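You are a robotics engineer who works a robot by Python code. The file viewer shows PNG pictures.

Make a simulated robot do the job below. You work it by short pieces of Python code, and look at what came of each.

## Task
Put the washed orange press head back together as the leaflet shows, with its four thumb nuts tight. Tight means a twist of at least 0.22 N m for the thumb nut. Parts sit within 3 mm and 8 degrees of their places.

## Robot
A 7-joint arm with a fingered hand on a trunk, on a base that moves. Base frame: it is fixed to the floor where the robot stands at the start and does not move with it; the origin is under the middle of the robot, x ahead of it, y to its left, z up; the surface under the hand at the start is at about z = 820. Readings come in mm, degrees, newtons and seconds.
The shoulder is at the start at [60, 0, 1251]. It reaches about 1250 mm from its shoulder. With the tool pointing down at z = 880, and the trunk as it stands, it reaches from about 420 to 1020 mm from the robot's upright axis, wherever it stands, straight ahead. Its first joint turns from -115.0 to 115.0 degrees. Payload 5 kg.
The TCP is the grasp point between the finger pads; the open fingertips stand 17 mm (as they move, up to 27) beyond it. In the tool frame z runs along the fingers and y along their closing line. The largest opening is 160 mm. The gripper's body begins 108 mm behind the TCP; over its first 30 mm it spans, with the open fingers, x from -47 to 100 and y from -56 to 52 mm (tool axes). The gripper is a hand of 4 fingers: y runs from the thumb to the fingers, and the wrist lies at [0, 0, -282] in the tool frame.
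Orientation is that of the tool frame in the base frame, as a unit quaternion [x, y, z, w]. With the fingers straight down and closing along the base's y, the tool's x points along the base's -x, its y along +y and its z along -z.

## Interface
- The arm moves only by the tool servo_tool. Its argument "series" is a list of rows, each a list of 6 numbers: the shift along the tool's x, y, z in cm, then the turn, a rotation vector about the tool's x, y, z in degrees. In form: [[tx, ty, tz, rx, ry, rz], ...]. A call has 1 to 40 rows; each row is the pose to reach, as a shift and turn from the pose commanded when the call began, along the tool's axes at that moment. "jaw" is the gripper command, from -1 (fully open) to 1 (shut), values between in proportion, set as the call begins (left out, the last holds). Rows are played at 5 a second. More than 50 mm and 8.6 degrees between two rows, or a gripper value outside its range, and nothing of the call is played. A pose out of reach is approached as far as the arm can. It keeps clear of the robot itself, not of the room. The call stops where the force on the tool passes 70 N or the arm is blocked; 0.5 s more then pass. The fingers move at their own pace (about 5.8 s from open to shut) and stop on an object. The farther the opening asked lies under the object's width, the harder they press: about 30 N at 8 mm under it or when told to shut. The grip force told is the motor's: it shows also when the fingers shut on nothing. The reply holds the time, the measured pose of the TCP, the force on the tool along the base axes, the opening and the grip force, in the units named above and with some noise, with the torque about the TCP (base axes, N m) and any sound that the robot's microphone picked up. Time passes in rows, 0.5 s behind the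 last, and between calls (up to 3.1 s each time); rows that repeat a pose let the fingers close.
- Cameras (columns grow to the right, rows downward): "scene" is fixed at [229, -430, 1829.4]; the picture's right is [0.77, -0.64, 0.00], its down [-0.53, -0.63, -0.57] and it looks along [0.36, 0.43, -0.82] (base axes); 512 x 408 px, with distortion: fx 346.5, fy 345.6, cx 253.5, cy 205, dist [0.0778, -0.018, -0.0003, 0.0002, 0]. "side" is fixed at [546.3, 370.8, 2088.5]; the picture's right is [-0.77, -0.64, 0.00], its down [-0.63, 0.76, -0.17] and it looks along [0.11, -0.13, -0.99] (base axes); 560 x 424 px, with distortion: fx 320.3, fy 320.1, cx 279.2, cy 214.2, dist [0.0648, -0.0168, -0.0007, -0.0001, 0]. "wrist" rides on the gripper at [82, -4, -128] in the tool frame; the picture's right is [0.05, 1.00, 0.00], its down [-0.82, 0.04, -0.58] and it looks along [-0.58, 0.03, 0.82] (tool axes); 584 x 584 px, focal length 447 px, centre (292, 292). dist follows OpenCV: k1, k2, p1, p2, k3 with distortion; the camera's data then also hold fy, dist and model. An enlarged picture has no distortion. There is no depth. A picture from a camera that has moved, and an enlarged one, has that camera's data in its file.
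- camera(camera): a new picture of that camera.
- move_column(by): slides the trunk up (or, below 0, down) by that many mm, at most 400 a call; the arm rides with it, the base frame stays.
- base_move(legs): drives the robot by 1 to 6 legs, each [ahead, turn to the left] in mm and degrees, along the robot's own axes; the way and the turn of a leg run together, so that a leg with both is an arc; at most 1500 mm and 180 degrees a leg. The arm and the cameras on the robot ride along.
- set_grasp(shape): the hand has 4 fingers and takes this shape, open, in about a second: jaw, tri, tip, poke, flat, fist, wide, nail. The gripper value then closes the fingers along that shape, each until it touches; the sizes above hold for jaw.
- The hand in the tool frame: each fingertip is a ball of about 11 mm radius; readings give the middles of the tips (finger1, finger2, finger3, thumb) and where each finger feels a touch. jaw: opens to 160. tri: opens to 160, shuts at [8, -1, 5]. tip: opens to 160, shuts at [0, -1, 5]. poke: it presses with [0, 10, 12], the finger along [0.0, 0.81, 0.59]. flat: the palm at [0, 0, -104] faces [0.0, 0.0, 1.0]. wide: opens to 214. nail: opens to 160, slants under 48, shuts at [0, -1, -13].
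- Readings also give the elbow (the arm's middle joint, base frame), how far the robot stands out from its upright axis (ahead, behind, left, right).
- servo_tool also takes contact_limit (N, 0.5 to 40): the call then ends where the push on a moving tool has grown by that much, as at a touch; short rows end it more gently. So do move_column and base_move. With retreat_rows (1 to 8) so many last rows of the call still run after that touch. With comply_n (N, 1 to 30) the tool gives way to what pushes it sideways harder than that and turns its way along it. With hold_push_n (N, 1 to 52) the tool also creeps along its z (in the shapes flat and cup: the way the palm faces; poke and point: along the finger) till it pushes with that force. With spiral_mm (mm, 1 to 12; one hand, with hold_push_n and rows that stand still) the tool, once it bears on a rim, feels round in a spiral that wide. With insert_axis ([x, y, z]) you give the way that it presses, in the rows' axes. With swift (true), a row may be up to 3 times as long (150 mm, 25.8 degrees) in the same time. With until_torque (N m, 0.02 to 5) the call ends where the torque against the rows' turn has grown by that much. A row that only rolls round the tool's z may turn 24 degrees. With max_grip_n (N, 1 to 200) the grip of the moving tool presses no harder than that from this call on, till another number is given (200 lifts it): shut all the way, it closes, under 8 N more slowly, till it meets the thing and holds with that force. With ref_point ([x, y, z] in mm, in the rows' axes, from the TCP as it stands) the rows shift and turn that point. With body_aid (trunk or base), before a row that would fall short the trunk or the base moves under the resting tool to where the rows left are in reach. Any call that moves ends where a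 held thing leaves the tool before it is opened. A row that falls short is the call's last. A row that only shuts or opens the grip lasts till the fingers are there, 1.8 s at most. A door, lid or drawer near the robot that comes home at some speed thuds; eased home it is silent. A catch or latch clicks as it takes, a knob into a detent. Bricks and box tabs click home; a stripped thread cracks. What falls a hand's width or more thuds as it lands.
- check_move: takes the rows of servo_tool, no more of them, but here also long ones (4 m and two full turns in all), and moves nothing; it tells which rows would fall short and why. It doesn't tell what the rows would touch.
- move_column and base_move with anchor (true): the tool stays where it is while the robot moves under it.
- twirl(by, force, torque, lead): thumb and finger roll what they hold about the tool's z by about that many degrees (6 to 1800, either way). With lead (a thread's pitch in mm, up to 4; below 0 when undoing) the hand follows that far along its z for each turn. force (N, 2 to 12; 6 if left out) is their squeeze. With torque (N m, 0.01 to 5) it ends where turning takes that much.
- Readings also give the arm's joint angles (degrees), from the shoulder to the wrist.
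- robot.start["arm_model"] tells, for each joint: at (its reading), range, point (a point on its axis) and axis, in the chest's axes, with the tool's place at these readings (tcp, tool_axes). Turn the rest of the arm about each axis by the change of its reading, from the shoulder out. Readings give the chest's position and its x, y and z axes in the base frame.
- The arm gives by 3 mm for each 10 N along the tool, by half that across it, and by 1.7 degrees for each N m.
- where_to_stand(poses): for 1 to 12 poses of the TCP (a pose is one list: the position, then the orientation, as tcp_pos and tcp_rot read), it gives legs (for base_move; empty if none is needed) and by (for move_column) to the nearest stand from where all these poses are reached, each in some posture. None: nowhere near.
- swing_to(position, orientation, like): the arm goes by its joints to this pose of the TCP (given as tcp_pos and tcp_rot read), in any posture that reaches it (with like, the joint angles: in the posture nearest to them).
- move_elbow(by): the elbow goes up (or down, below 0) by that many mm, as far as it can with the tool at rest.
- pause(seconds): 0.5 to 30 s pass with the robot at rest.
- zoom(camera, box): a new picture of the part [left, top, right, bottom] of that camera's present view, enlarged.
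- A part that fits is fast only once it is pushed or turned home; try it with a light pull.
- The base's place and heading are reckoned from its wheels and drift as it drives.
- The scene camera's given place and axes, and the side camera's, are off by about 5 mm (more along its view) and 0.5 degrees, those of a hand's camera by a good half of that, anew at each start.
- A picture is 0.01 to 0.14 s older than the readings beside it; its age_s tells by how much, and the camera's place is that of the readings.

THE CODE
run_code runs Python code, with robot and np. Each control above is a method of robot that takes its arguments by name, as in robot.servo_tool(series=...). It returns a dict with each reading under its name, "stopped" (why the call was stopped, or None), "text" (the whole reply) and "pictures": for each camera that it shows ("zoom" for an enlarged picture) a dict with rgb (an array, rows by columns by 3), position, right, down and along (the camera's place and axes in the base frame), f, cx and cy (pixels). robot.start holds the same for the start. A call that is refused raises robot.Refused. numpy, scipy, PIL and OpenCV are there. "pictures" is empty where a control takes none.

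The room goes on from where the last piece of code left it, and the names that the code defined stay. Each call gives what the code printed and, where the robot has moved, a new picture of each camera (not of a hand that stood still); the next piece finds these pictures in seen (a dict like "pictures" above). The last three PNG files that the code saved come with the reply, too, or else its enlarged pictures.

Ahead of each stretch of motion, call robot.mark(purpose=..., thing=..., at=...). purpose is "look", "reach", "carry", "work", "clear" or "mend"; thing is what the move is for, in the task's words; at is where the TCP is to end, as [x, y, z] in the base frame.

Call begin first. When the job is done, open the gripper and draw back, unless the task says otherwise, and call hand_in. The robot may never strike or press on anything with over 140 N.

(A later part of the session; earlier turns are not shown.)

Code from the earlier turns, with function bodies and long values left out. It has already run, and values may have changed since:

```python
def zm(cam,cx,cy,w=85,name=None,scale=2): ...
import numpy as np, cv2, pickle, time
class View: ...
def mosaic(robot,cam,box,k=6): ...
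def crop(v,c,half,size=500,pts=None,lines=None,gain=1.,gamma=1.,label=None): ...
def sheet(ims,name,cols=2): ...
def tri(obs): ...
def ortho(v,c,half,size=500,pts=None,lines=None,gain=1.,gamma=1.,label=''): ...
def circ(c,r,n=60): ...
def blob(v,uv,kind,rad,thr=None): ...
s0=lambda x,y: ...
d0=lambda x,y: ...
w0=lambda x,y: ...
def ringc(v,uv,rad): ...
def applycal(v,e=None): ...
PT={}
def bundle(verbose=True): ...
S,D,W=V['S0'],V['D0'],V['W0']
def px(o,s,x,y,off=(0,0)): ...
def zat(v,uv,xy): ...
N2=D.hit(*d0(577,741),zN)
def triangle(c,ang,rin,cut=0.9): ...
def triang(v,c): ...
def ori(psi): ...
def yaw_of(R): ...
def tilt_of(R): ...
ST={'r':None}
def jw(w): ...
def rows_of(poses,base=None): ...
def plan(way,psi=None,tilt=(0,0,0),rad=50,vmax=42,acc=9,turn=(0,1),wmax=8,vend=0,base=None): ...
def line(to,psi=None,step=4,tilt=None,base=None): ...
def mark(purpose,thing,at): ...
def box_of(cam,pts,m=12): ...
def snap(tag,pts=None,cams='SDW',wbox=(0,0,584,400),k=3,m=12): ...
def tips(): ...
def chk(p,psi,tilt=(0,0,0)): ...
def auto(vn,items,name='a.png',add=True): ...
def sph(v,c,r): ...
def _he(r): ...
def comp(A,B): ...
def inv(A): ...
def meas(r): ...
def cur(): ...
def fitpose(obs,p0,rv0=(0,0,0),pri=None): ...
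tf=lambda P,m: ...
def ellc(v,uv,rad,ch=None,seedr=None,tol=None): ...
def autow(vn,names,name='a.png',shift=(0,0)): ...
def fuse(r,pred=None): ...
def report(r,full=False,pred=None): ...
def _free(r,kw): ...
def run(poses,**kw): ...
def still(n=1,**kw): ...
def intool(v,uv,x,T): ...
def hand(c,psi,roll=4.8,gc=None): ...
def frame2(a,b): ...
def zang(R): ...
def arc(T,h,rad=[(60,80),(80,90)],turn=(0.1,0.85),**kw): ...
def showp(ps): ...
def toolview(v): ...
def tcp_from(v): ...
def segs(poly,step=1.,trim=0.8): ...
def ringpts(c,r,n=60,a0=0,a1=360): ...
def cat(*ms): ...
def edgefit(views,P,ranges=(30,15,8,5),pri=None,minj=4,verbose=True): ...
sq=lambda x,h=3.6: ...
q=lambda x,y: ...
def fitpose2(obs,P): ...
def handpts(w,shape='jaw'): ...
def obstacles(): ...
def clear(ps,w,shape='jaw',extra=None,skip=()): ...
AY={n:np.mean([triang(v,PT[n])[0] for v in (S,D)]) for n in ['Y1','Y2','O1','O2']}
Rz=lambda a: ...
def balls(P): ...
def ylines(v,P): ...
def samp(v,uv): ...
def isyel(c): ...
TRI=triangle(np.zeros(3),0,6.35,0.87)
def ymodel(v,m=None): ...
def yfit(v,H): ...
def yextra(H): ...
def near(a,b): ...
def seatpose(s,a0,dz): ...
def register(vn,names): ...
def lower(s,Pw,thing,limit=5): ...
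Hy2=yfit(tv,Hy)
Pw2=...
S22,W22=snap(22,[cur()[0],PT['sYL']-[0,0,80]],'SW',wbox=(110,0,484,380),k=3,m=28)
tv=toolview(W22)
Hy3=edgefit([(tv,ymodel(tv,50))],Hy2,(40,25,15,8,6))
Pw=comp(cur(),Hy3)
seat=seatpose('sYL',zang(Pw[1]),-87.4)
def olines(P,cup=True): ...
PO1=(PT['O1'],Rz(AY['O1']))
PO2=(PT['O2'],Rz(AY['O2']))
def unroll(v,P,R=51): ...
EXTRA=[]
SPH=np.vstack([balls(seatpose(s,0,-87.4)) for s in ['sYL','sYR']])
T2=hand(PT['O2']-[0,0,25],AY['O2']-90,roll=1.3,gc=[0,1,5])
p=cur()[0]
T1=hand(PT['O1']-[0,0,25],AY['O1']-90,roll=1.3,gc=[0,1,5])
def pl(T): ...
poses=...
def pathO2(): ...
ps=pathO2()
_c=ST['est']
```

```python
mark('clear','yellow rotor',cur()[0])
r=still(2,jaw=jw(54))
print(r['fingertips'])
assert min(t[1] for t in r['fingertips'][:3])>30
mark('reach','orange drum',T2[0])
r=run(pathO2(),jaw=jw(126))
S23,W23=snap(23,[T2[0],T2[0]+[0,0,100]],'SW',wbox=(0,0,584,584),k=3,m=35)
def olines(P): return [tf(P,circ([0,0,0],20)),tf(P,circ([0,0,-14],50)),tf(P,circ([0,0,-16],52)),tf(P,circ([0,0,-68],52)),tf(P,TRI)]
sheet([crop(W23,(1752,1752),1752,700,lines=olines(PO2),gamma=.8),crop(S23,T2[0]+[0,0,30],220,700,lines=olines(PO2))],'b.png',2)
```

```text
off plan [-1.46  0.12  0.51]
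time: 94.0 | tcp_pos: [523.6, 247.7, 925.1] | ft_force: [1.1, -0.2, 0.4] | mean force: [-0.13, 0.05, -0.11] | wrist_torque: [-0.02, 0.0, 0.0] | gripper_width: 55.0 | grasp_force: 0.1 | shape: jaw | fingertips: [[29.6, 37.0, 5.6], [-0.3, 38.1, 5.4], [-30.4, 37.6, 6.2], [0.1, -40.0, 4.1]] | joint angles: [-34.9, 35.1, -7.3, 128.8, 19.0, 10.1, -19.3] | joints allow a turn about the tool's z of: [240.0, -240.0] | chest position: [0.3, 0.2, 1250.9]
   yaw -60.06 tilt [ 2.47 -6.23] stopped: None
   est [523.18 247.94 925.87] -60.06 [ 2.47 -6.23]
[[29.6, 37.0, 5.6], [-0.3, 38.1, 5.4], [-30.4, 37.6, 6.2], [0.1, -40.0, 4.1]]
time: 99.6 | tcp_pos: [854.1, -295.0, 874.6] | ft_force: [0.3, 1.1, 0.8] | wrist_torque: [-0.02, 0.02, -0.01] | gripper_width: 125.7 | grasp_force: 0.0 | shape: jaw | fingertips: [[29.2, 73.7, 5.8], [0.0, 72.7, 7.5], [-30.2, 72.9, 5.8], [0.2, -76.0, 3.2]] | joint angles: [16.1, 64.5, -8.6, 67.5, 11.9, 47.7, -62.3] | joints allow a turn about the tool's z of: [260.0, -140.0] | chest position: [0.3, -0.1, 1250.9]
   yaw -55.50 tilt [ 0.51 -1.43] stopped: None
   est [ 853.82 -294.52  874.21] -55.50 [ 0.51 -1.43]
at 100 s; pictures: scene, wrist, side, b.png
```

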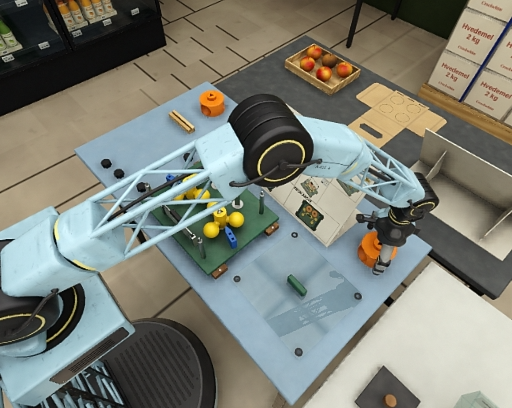

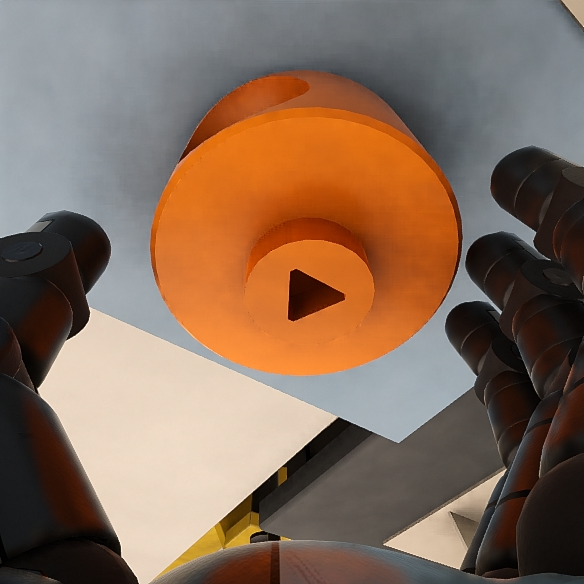

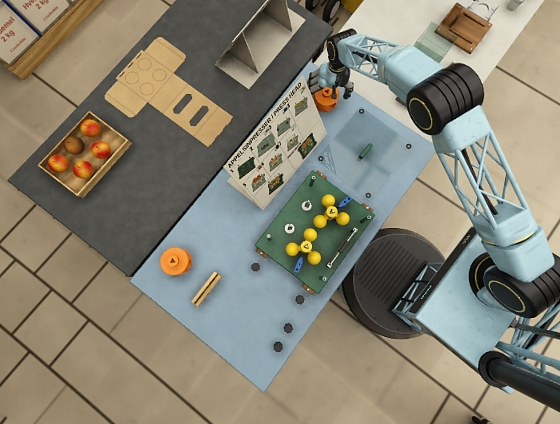

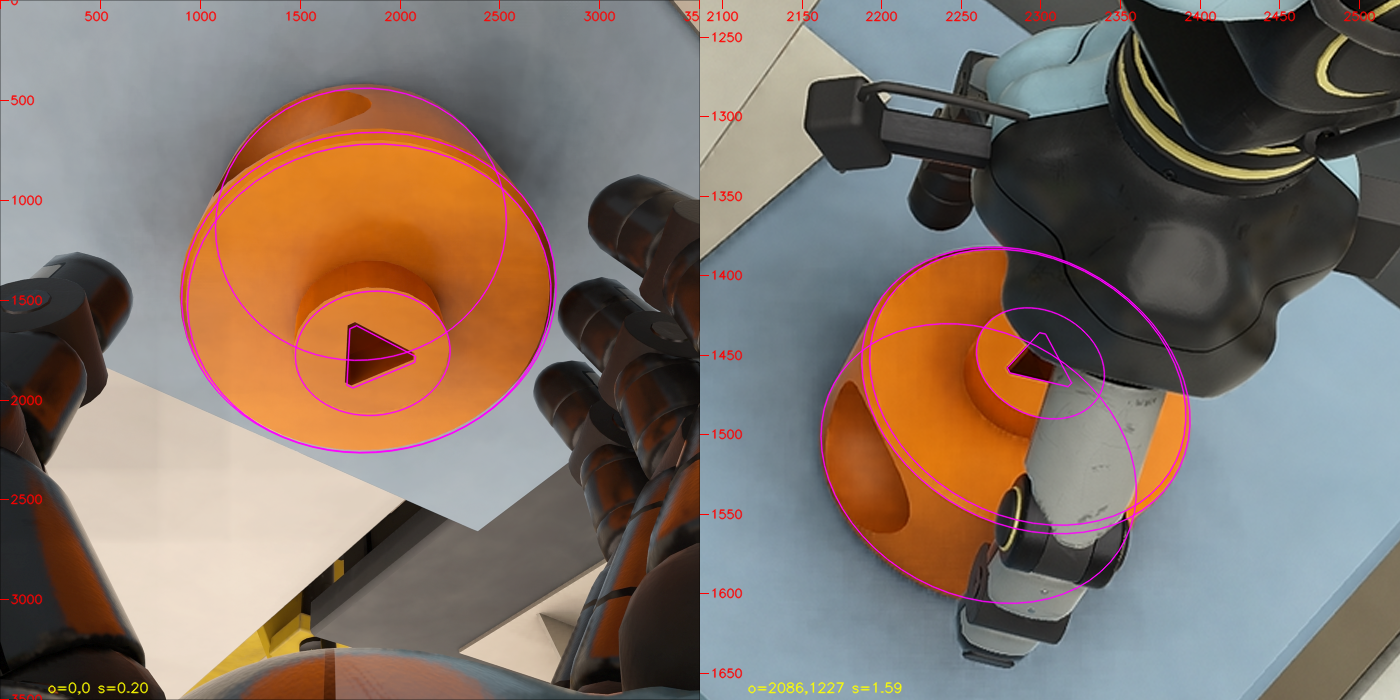

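```python
def omodel(v,tri_=True):
    def fn(P):
        c=tf(inv(P),v.pos); a=np.degrees(np.arctan2(c[1],c[0]))
        L=[ringpts([0,0,0],19.95,50,a-80,a+80),ringpts([0,0,-14],19.95,40,a-60,a+60),ringpts([0,0,-14],50,120),ringpts([0,0,-16],52,40,a-50,a+50),ringpts([0,0,-68],52,40,a-40,a+40)]
        if tri_: L.append(segs(TRI,0.5,1.0))
        return cat(*L)
    return fn
def ofit(v,H,rg=(30,15,8,6),c0=True):
    if c0:
        c=blob(v,v.proj(H[0]),'d',290,0.72); L=np.linalg.norm(H[0]-v.pos); H=(v.pos+L*v.ray(*c),H[1])
    return edgefit([(v,omodel(v))],H,rg,minj=1.5)
tv=toolview(W23); Ho=ofit(tv,comp(inv(cur()),PO2)); Pw=comp(cur(),Ho); print(Pw[0],Pw[1].as_euler('xyz',degrees=True),PT['O2'])
sheet([crop(tv,(1800,1350),1050,900,lines=olines(Ho),gamma=.8)],'a.png',1)
T=hand(Pw[0]-[0,0,25],AY['O2']-90,roll=1.3,gc=[0,0,5]); print(T[0]-cur()[0])
assert np.linalg.norm(T[0]-cur()[0])<8
r=run(line(T[0],yaw_of(T[1]),step=3,tilt=tilt_of(T[1]))+[T]*11,jaw=1,max_grip_n=22)
W24,=snap(24,None,'W',wbox=(0,0,584,584),k=3); tv=toolview(W24)
Ho=ofit(tv,comp(inv(cur()),Pw),(50,30,15,8,6)); Pw=comp(cur(),Ho); print(Ho[0],Pw[0],Pw[1].as_euler('xyz',degrees=True))
sheet([crop(tv,(1800,1350),1050,900,lines=olines(Ho),gamma=.8)],'b.png',1)
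```

```text
edges [386] inl 203 sd [0.02 0.02 0.03 0.03 0.03 0.23]
[ 857.76 -291.77  891.44] [ 0.05 -0.02 35.22] [ 858.27 -291.59  891.53]
[ 3.84  2.68 -2.78]
   off plan [ 0.86 -0.38 -1.03]
time: 102.2 | tcp_pos: [859.0, -292.2, 871.4] | ft_force: [-1.0, -0.2, -0.8] | mean force: [-0.06, 0.08, -0.1] | wrist_torque: [-0.02, 0.06, 0.0] | gripper_width: 89.5 | grasp_force: 22.2 | shape: jaw | fingertips: [[30.2, 50.7, 6.5], [1.1, 59.0, 5.7], [-30.4, 51.5, 5.9], [-0.1, -62.2, 4.4]] | touch: [[26.9, 43.8, 5.9], [0.2, 51.7, 2.0], [-25.6, 43.8, 6.0], [-1.1, -53.2, 3.4]] | joint angles: [15.9, 65.4, -8.6, 66.0, 11.9, 48.8, -61.9] | joints allow a turn about the tool's z of: [260.0, -140.0] | chest position: [0.4, -0.1, 1250.9]
   yaw -55.39 tilt [ 0.77 -1.01] stopped: None
   est [ 858.13 -292.04  870.88] -55.39 [ 0.77 -1.01]
edges [388] inl 196 sd [0.02 0.02 0.03 0.03 0.03 0.23]
[ -0.07   0.16 -20.49] [ 857.93 -292.28  891.37] [ 0.06 -0.02 35.36]
at 102 s; pictures: scene, wrist, side, a.png, b.png
```

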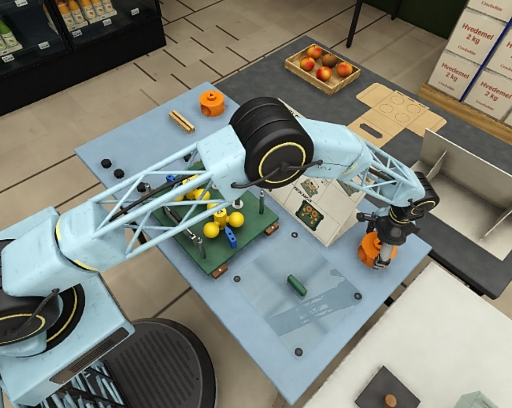

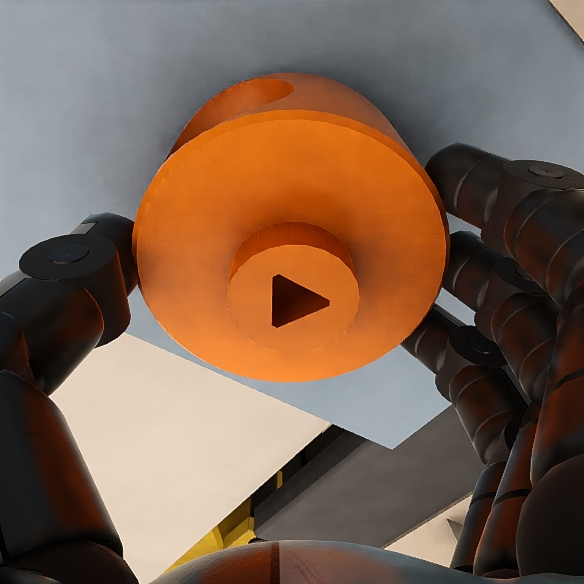

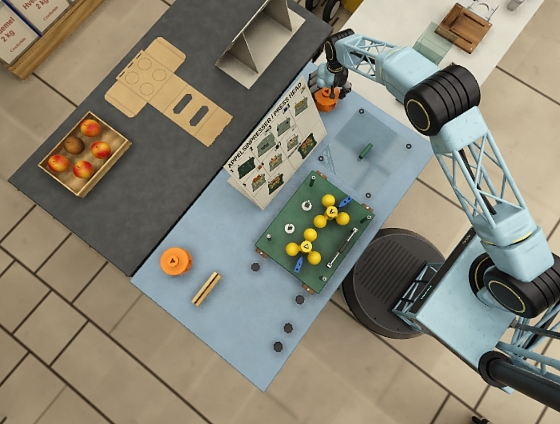

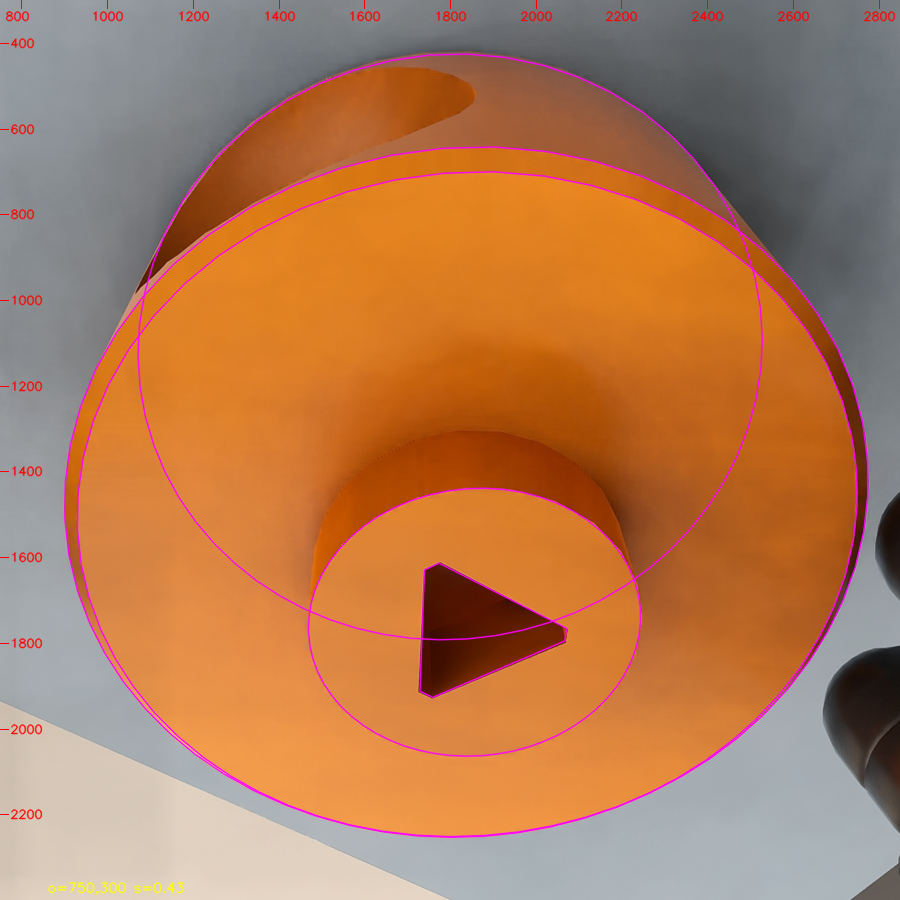

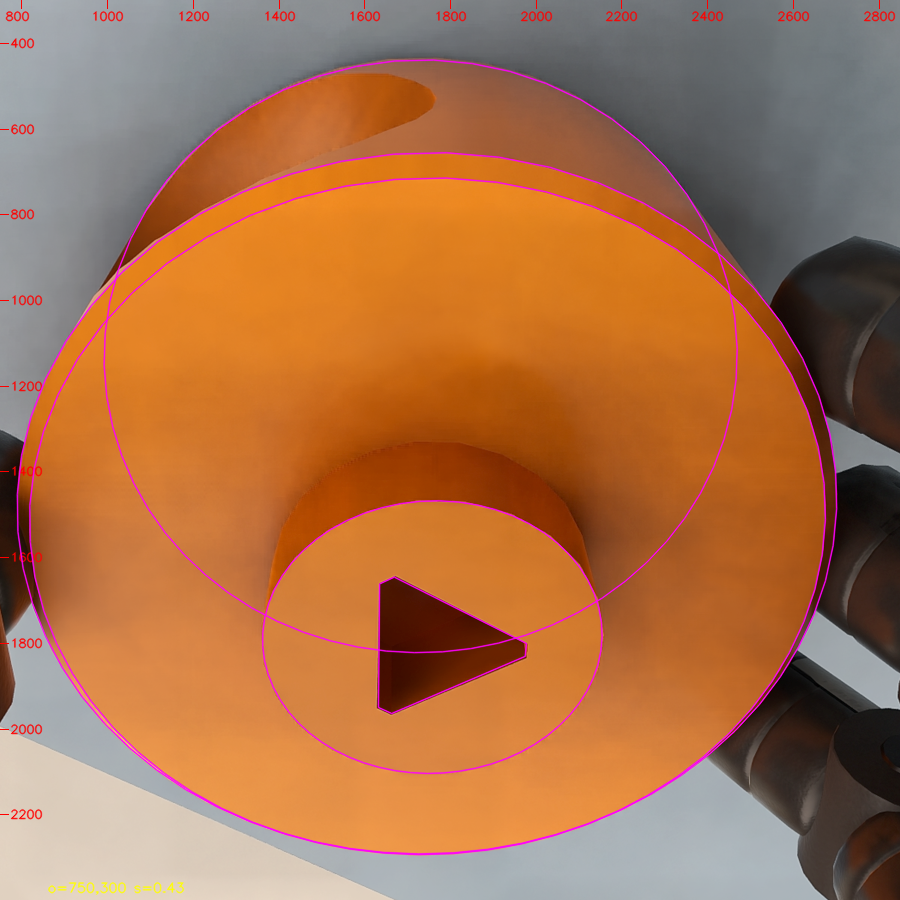

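```python
def oextra(H): return np.c_[tf(H,np.vstack([circ([0,0,-70],52,24),circ([0,0,-14],52,24),circ([0,0,-70],36,16),circ([0,0,-72],20,12),[[0,0,-72]]])),np.zeros(81)]
goal=seatpose('sOR',zang(Pw[1]),9)
T=comp(goal,inv(Ho)); print(T[0],yaw_of(T[1]),tilt_of(T[1]),zang(goal[1]))
p=cur()[0]
ps=plan([[p[0],p[1]-4,985],[655,-300,1055],[T[0][0],T[0][1],1055],T[0]],yaw_of(T[1]),tilt_of(T[1]),rad=[(90,90),(100,190),(70,40)],turn=(0.25,0.85),acc=6,vmax=38); showp(ps)
c=clear(ps,100,extra=oextra(Ho)); assert c>5
mark('carry','orange drum',T[0]-[0,0,78])
r=run(ps)
S25,D25,W25=snap(25,[T[0],PT['sOR']-[0,0,80]],'SDW',wbox=(0,0,584,584),k=3,m=28); tv=toolview(W25)
Ho2=ofit(tv,Ho); Pw=comp(cur(),Ho2); print(Ho2[0],Pw[0],Pw[1].as_euler('xyz',degrees=True),goal[0],zang(goal[1]))
Pw2=edgefit([(S25,omodel(S25))],Pw,(12,8,6),pri=lambda Q:np.r_[(Q[0]-Pw[0])/0.1,(Q[1]*Pw[1].inv()).as_rotvec(degrees=True)/0.04]); print(Pw2[0],Pw2[1].as_euler('xyz',degrees=True),tf(Pw2,[0,0,-72])-PT['sOR'])
sheet([crop(tv,(1752,1350),1100,500,lines=olines(Ho2),gamma=.7),crop(S25,Pw[0]-[0,0,40],170,500,lines=olines(Pw2)),crop(D25,Pw[0]-[0,0,40],150,500,lines=olines(Pw2))],'b.png',3)
```

```text
[ 626.14  119.62 1007.03] -43.02259706426772 [ 0.92 -0.86 -0.  ] 47.72771730994234
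[[858, -292, 875, -55], [858, -293, 885, -55], [858, -293, 901, -55], [856, -294, 922, -55], [849, -295, 949, -55], [831, -296, 977, -55], [803, -297, 1000, -55], [769, -298, 1016, -55], [734, -297, 1028, -55], [701, -283, 1039, -54], [678, -256, 1046, -52], [662, -222, 1051, -51], [652, -186, 1053, -50], [646, -150, 1055, -49], [642, -112, 1055, -47], [640, -75, 1055, -46], [637, -38, 1055, -45], [634, -1, 1055, -44], [632, 36, 1055, -43], [630, 69, 1054, -43], [628, 96, 1048, -43], [627, 113, 1036, -43], [626, 119, 1021, -43], [626, 120, 1011, -43], [626, 120, 1007, -43]]
clearance [(9.0, 'sOR'), (22.7, 'pFR'), (34.6, 'leaflet'), (34.8, 'sYR')]
   off plan [-0.23  0.17  1.1 ]
time: 107.7 | tcp_pos: [626.6, 120.7, 1008.2] | ft_force: [-0.8, -0.1, -2.4] | wrist_torque: [0.01, 0.02, 0.01] | gripper_width: 89.5 | grasp_force: 22.3 | shape: jaw | fingertips: [[30.2, 50.7, 6.5], [1.1, 59.0, 5.7], [-30.4, 51.5, 5.9], [-0.1, -62.2, 4.4]] | touch: [[25.8, 43.8, 5.6], [0.5, 51.5, 1.9], [-26.3, 43.8, 6.2], [-1.6, -52.8, 3.2]] | joint angles: [-15.6, 30.9, -5.2, 117.2, 7.3, 31.2, -42.2] | joints allow a turn about the tool's z of: [260.0, -190.0] | chest position: [0.4, 0.2, 1250.9]
   yaw -42.91 tilt [ 1.23 -0.73] stopped: None
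   est [ 625.93  119.77 1008.02] -42.91 [ 1.23 -0.73]
edges [379] inl 163 sd [0.02 0.02 0.03 0.04 0.03 0.21]
[ -0.06   0.17 -20.45] [ 625.83  119.41 1028.47] [ 0.36 -0.16 47.99] [ 625.99  119.36 1027.51] 47.72771730994234
edges [216] inl 100 sd [0.05 0.06 0.08 0.04 0.04 0.04]
[ 625.93  119.34 1028.5 ] [ 0.35 -0.16 47.99] [-0.25  0.41  9.99]
at 108 s; pictures: scene, wrist, side, b.png
```

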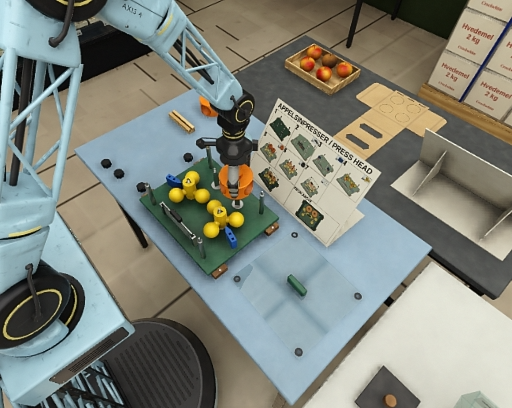

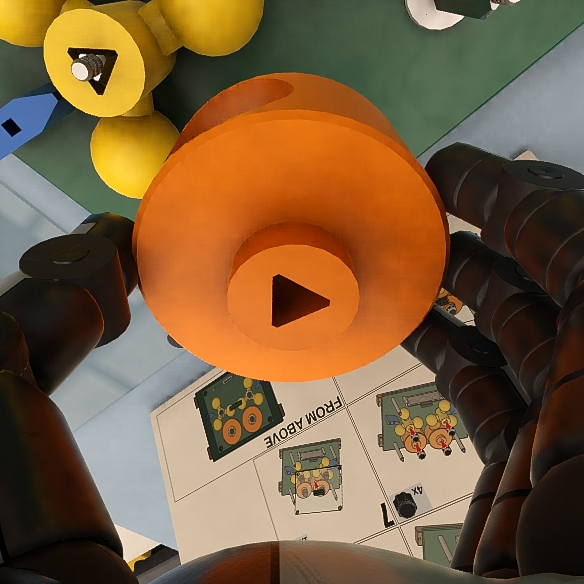

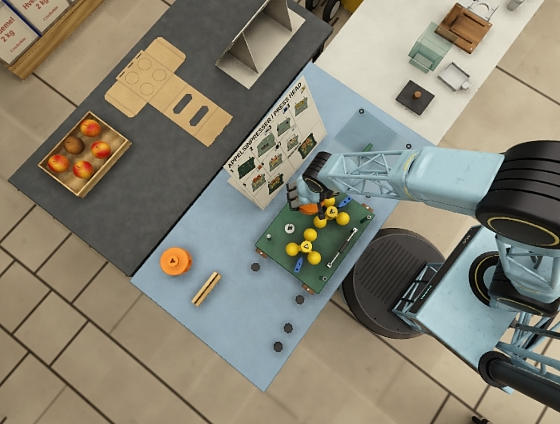

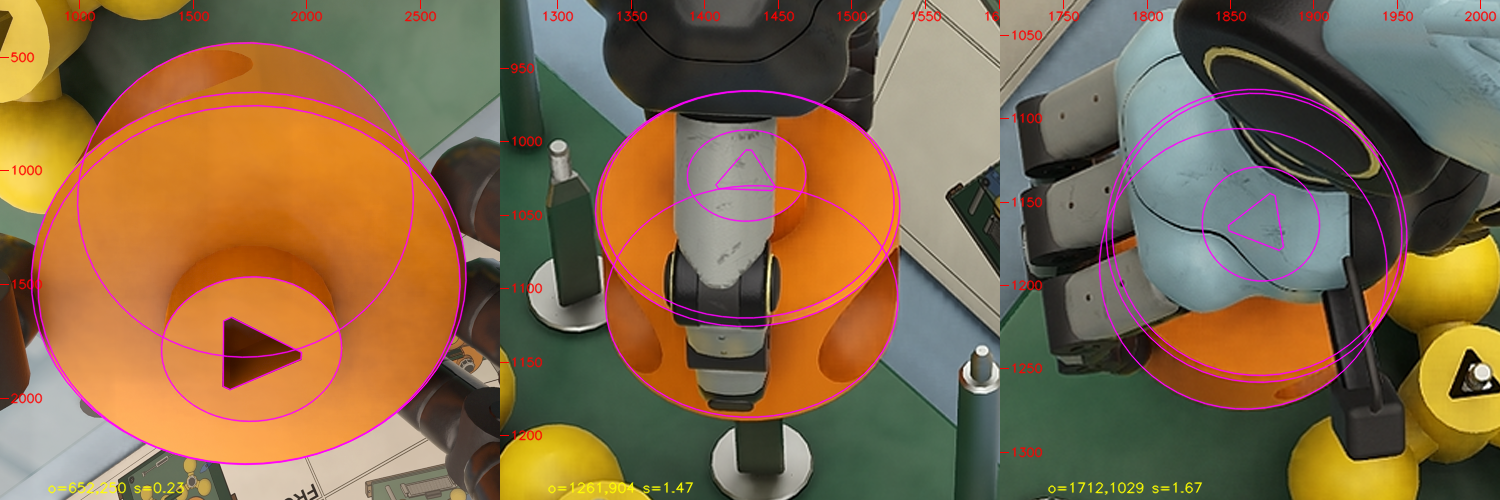

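```python
def lower2(s,Pw,thing,depth,limit=5):
    H=comp(inv(cur()),Pw)
    T=comp(seatpose(s,zang(Pw[1]),3),inv(H)); print(T[0]-cur()[0],yaw_of(T[1]),tilt_of(T[1]))
    assert np.linalg.norm((T[0]-cur()[0])[:2])<4
    ds=[2.5,5.5,9,13,17,21,24.5,28,31.5]; n=int(np.ceil((depth-5-31.5)/4.7)); ds+=list(np.linspace(31.5,depth-5,n+1)[1:])+[depth-2,depth]
    ps=line(T[0],yaw_of(T[1]),step=2.5,tilt=tilt_of(T[1]))+[(T[0]-[0,0,d],T[1]) for d in ds]
    mark('carry',thing,ps[-1][0])
    return run(ps,contact_limit=limit)
r=lower2('sOR',Pw2,'orange drum',72)
X=tips(); print('tips to balls',(np.linalg.norm(X[:,None]-SPH[None],axis=2)-36).min(1))
S26,W26=snap(26,[cur()[0],PT['sOR']-[0,0,80]],'SW',wbox=(0,0,584,584),k=3,m=28); tv=toolview(W26)
Ho3=ofit(tv,Ho2,c0=False); Pw=comp(cur(),Ho3); print(Ho3[0],Pw[0]-PT['sOR'],Pw[1].as_euler('xyz',degrees=True))
sheet([crop(tv,(1752,1350),1100,600,lines=olines(Ho3),gamma=.7),crop(S26,Pw[0]-[0,0,40],170,600)],'b.png',2)
```

```text
[ 0.12 -0.1  -6.99] -43.1673805257342 [ 0.88 -0.88 -0.  ]
   off plan [-0.06 -0.38 -0.24]
time: 112.5 | tcp_pos: [626.1, 119.3, 929.2] | ft_force: [0.2, 1.3, -2.6] | wrist_torque: [0.03, 0.0, 0.0] | gripper_width: 89.5 | grasp_force: 22.2 | shape: jaw | fingertips: [[30.2, 50.7, 6.5], [1.1, 59.0, 5.7], [-30.4, 51.5, 5.9], [-0.1, -62.2, 4.4]] | touch: [[25.6, 44.4, 5.6], [1.1, 52.4, 2.5], [-26.5, 44.3, 6.0], [-1.7, -53.0, 2.9]] | joint angles: [-14.7, 38.8, -3.8, 117.2, 7.6, 23.2, -42.0] | joints allow a turn about the tool's z of: [260.0, -190.0] | chest position: [0.4, 0.2, 1250.9]
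   yaw -43.17 tilt [ 0.84 -0.9 ] stopped: None
   est [626.01 119.46 928.89] -43.17 [ 0.84 -0.9 ]
tips to balls [ 69.03  91.04 104.79   3.59]
edges [382] inl 202 sd [0.02 0.02 0.03 0.04 0.03 0.24]
[ -0.16   0.15 -20.37] [-0.08 -0.2   2.75] [ 0.04 -0.06 47.5 ]
at 113 s; pictures: scene, wrist, side, b.png
```

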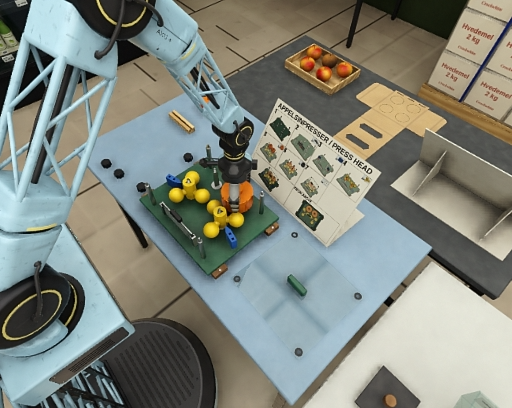

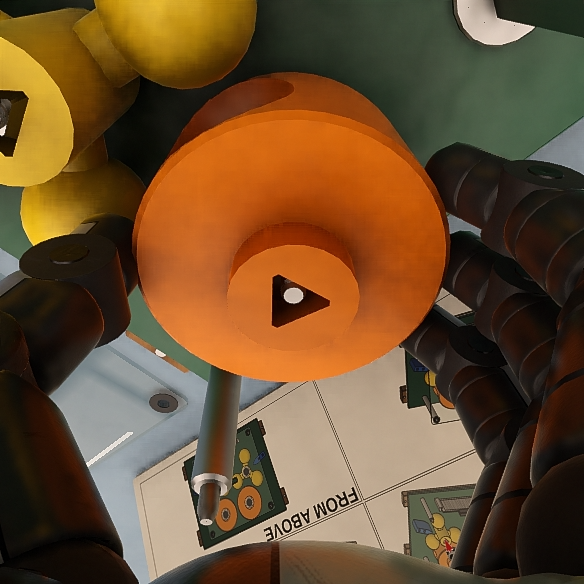

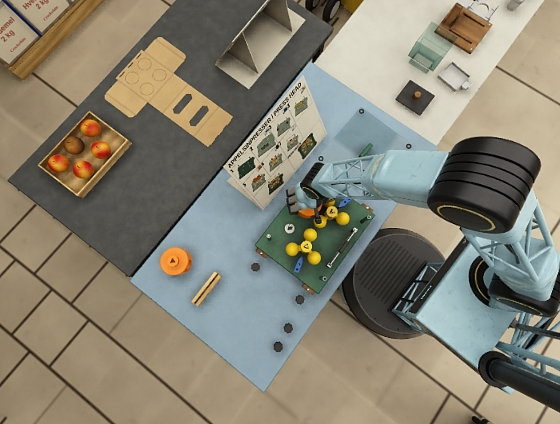

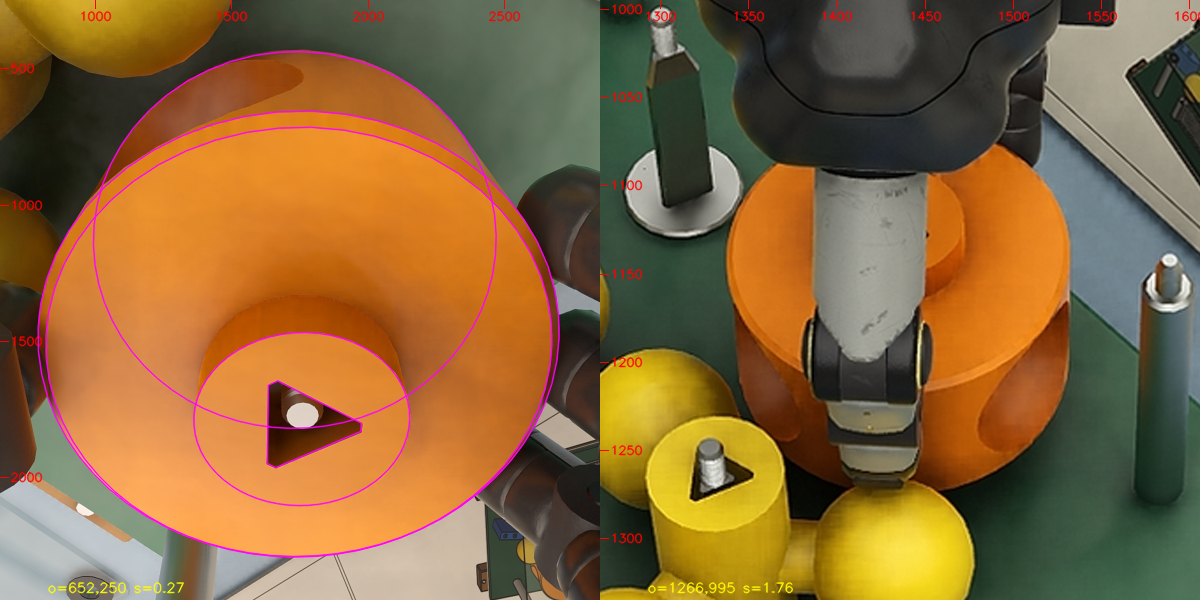

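```python
mark('clear','orange drum',cur()[0])
r=still(2,jaw=jw(108))
S27,W27=snap(27,[cur()[0],PT['sOR']-[0,0,80]],'SW',wbox=(0,0,584,584),k=3,m=28); tv=toolview(W27)
seat=seatpose('sOR',47,-87.4)
Ho4=ofit(tv,comp(inv(cur()),seat),c0=False); Pw=comp(cur(),Ho4); print(Pw[0]-PT['sOR'],Pw[1].as_euler('xyz',degrees=True))
sheet([crop(tv,(1752,1350),1100,600,lines=olines(Ho4),gamma=.7),crop(S27,Pw[0]-[0,0,40],170,600,lines=olines(seat))],'b.png',2)
# best grip direction for the second drum
def cyl(X,c,r):
    dr=np.linalg.norm(X[:,:2]-c[:2],axis=1)-r; dz=X[:,2]-c[2]
    return np.where((dr>0)&(dz>0),np.hypot(dr,dz),np.maximum(dr,dz))
def drumclear(f,up,d=11,w=109,roll=1.3):
    T=hand(PT['sOL']+[0,0,-15.4-14-d+up],f-90,roll=roll,gc=[0,0,5]); H=handpts(w); H[:,3]-=0.5; X=tf(T,H[:,:3])
    L=[cyl(X,PT['sOR']-[0,0,29.4],52),cyl(X,PT['sOR']-[0,0,15.4],20),cyl(X,PT['sOR'],4),cyl(X,PT['sYL']-[0,0,15.4],20),cyl(X,PT['sYL'],4),cyl(X,PT['pFL'],7.5)]+[np.linalg.norm(X-b,axis=1)-25 for b in SPH]
    return (np.min(L,0)-H[:,3]).min()
for f in range(-180,180,5):
    ups=[u for u in range(0,40) if drumclear(f,u)>2]
    print(f,ups[:1],end=' | ')
```

```text
off plan [-0.31 -0.16  1.25]
time: 114.1 | tcp_pos: [625.1, 119.4, 929.5] | ft_force: [1.0, 1.2, 2.0] | mean force: [0.72, 0.83, -0.08] | wrist_torque: [-0.15, 0.12, -0.01] | gripper_width: 108.9 | grasp_force: 0.0 | shape: jaw | fingertips: [[30.3, 64.0, 7.2], [0.7, 63.6, 5.9], [-29.7, 64.3, 7.4], [0.0, -68.8, 3.9]] | touch: [-, -, -, [-3.4, -77.1, 16.1]] | joint angles: [-15.1, 38.8, -4.1, 117.0, 7.4, 23.6, -41.7] | joints allow a turn about the tool's z of: [260.0, -190.0] | chest position: [0.3, 0.2, 1250.9]
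   yaw -43.15 tilt [ 0.71 -0.85] stopped: None
   est [625.88 119.4  929.42] -43.15 [ 0.71 -0.85]
edges [359] inl 236 sd [0.02 0.02 0.03 0.04 0.04 0.22]
[ -0.45   0.45 -15.53] [-0.24 -0.28 47.51]
-180 [34] | -175 [37] | -170 [38] | -165 [38] | -160 [37] | -155 [35] | -150 [20] | -145 [17] | -140 [22] | -135 [24] | -130 [25] | -125 [] | -120 [] | -115 [] | -110 [] | -105 [] | -100 [] | -95 [25] | -90 [25] | -85 [25] | -80 [25] | -75 [25] | -70 [25] | -65 [25] | -60 [25] | -55 [25] | -50 [25] | -45 [25] | -40 [24] | -35 [23] | -30 [16] | -25 [25] | -20 [34] | -15 [36] | -10 [36] | -5 [35] | 0 [30] | 5 [13] | 10 [17] | 15 [18] | 20 [19] | 25 [18] | 30 [16] | 35 [] | 40 [] | 45 [] | 50 [] | 55 [] | 60 [] | 65 [] | 70 [] | 75 [] | 80 [] | 85 [] | 90 [] | 95 [] | 100 [] | 105 [26] | 110 [26] | 115 [25] | 120 [22] | 125 [15] | 130 [34] | 135 [37] | 140 [38] | 145 [38] | 150 [37] | 155 [35] | 160 [31] | 165 [33] | 170 [33] | 175 [31] |
at 114 s; pictures: scene, wrist, side, b.png
```

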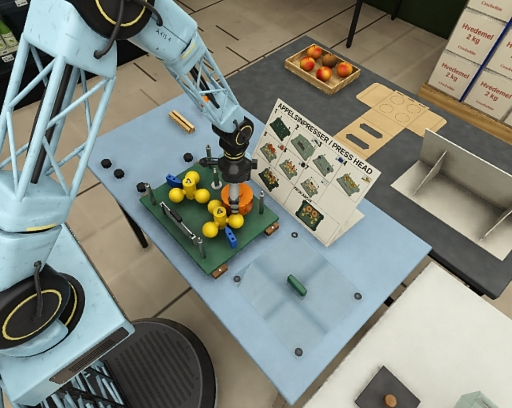

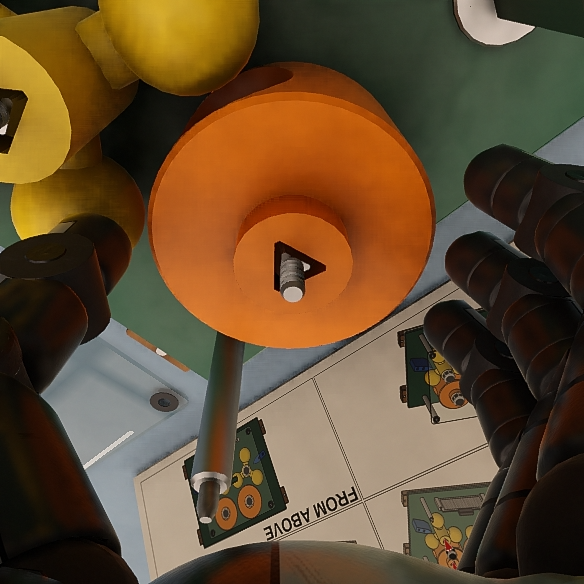

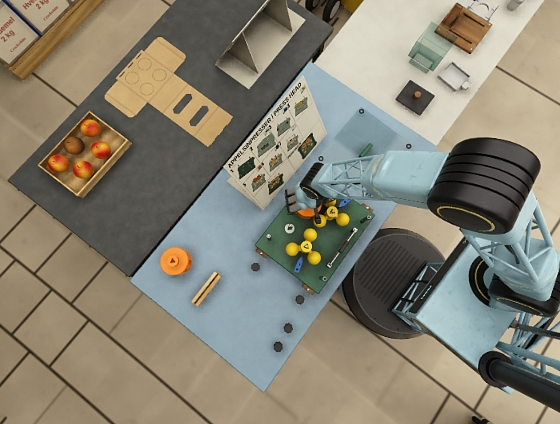

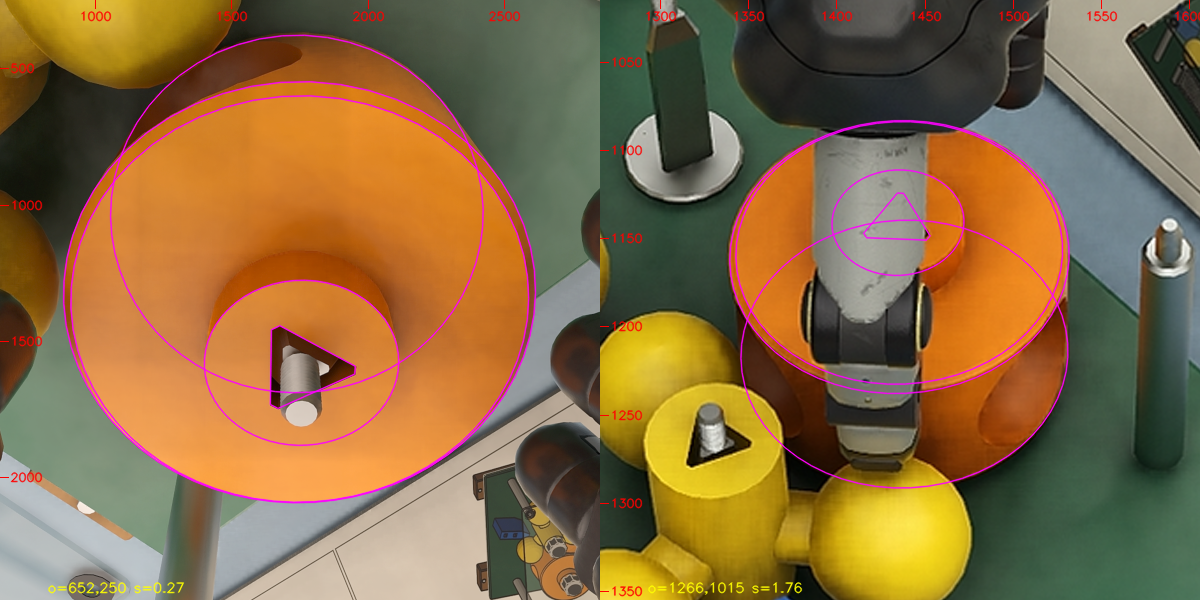

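```python
EXTRA+= [('drumR',PT['sOR']-[0,0,29.4],52),('drumRhub',PT['sOR']-[0,0,15.4],20)]
T1=hand(PT['O1']-[0,0,24],AY['O1']-90,roll=1.3,gc=[0,0,5])
p=cur()[0]; e=np.array([T1[0][0]-100,T1[0][1],950])
ps=plan([[p[0],p[1],1025],[e[0]-15,e[1]-50,1025],e],yaw_of(T1[1]),tilt_of(T1[1]),rad=[(40,50),(90,90)],turn=(0.18,1),acc=8); showp(ps)
c=clear(ps,108,skip=('drumR',)); print(robot.check_move(series=rows_of(ps))['text']); assert c>5
mark('reach','orange drum',T1[0])
r=run(ps)
print(r['robot x, y, heading'],r['stands out'])
```

```text
[[626, 119, 935, -43], [626, 119, 947, -43], [626, 119, 968, -43], [626, 120, 996, -43], [633, 142, 1021, -43], [644, 181, 1025, -45], [656, 220, 1025, -50], [668, 259, 1025, -58], [680, 298, 1025, -66], [692, 337, 1025, -73], [704, 376, 1025, -81], [716, 415, 1025, -89], [728, 454, 1025, -97], [739, 493, 1023, -105], [751, 531, 1014, -112], [760, 561, 997, -119], [766, 582, 979, -125], [770, 595, 964, -128], [772, 602, 954, -131], [773, 605, 950, -132]]
clearance [(17.0, 'sYRhub'), (25.3, 'sYR'), (27.7, 'sOL'), (32.1, 'drumRhub')]
every row is in reach
fingertips at the last pose, as now bent (base frame): [[842.0, 584.0, 945.0], [822.0, 561.0, 946.0], [802.0, 539.0, 945.0], [723.0, 651.0, 944.0]]
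   off plan [ 1.51  0.04 -0.83]
time: 118.7 | tcp_pos: [775.3, 604.9, 949.1] | ft_force: [-0.4, 0.3, 0.7] | wrist_torque: [-0.04, -0.03, 0.03] | gripper_width: 108.8 | grasp_force: 0.1 | shape: jaw | fingertips: [[30.3, 64.0, 7.2], [0.7, 63.6, 5.9], [-29.7, 64.3, 7.4], [-0.4, -66.9, 3.6]] | joint angles: [-48.5, 74.4, -25.4, 38.4, 24.4, 70.2, 74.7] | joints allow a turn about the tool's z of: [100.0, -260.0] | chest position: [0.2, 0.4, 1250.4]
   yaw -132.10 tilt [-0.92 -1.09] stopped: None
   est [774.44 605.08 949.25] -132.10 [-0.92 -1.09]
[-0.5, 3.3, 0.1] [870.0, 310.0, 697.0, 350.0]
at 119 s; pictures: scene, wrist, side, 604_zoom.png
```

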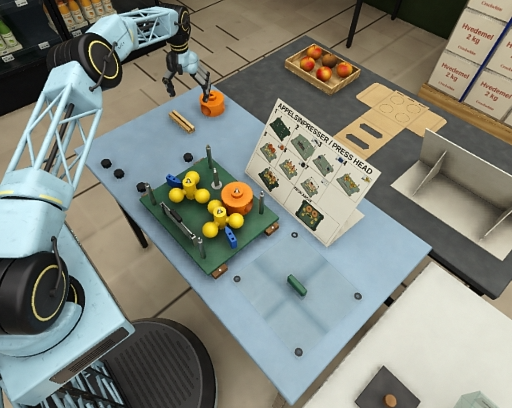

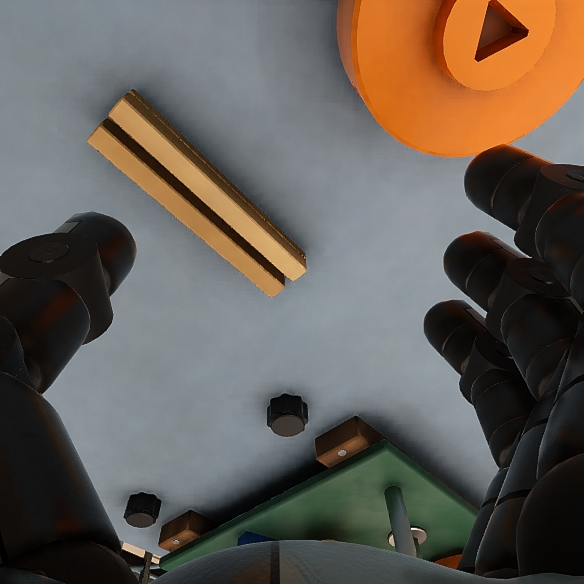

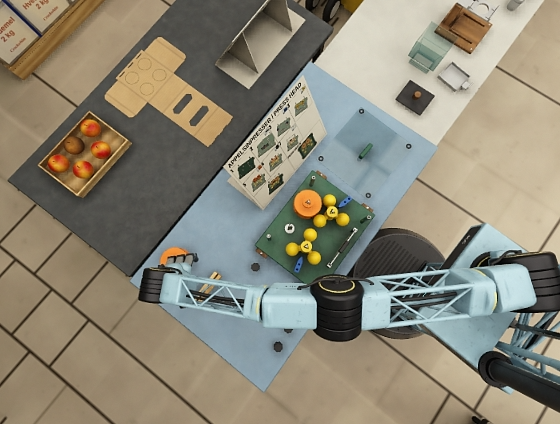

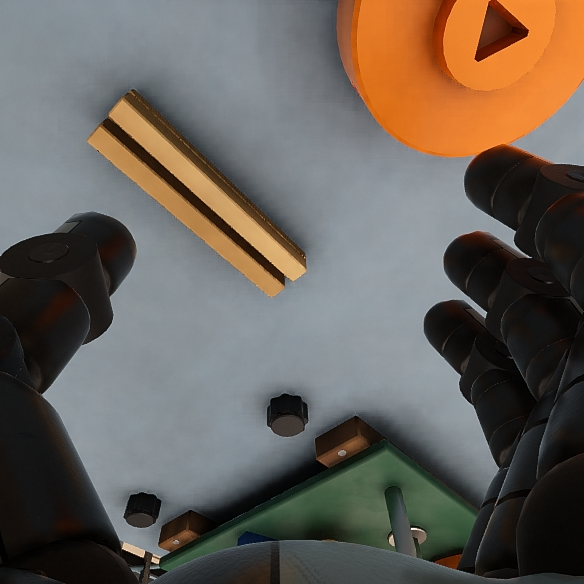

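```python
r=report(robot.base_move(legs=[[100,0]]),full=True)
W28,=snap(28,None,'W',wbox=(0,0,584,584),k=3); tv=toolview(W28)
c=blob(tv,tv.proj(tf(inv(cur()),PT['O1'])),'d',220,0.72); Ho=comp(inv(cur()),PO1); Ho=(tv.pos+np.linalg.norm(Ho[0]-tv.pos)*tv.ray(*c),Ho[1])
Ho=ofit(tv,Ho,c0=False); Pw=comp(cur(),Ho); print(Pw[0],Pw[1].as_euler('xyz',degrees=True),PT['O1'])
sheet([crop(tv,(1752,1752),1752,900,lines=olines(Ho),gamma=.8,pts=[tf(inv(cur()),PT[n]) for n in ['N1','cFL']])],'a.png',1)
```

```text
time: 120.4
tcp_pos: [875.2, 604.6, 949.4]
tcp_rot: [0.913, 0.407, 0.005, 0.012]
ft_force: [0.3, -0.3, 0.4]
wrist_torque: [0.0, -0.01, 0.0]
gripper_width: 108.8
grasp_force: 0.0
shape: jaw
fingertips: [[30.3, 64.0, 7.2], [0.7, 63.6, 5.9], [-29.7, 64.3, 7.4], [-0.4, -66.9, 3.6]]
joint angles: [-48.5, 74.3, -25.4, 38.7, 24.4, 70.1, 74.6]
elbow: [497.8, 355.4, 1351.3]
trunk travel left (down, up): [-606.0, 384.0]
robot x, y, heading: [99.3, -2.6, 0.1]
stands out: [870.0, 310.0, 697.0, 350.0]
chest position: [100.9, -0.4, 1251.2]
chest axes: [[1.0, 0.0006, -0.0003], [-0.0006, 1.0, -0.0005], [0.0003, 0.0005, 1.0]]
   yaw -132.00 tilt [-1.02 -1.09] stopped: None
   est [874.24 604.74 949.39] -132.00 [-1.02 -1.09]
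edges [384] inl 253 sd [0.02 0.02 0.07 0.05 0.03 0.28]
[874.59 605.12 890.64] [ -0.03  -0.12 -41.81] [873.15 604.97 891.55]
at 120 s; pictures: scene, wrist, side, a.png
```

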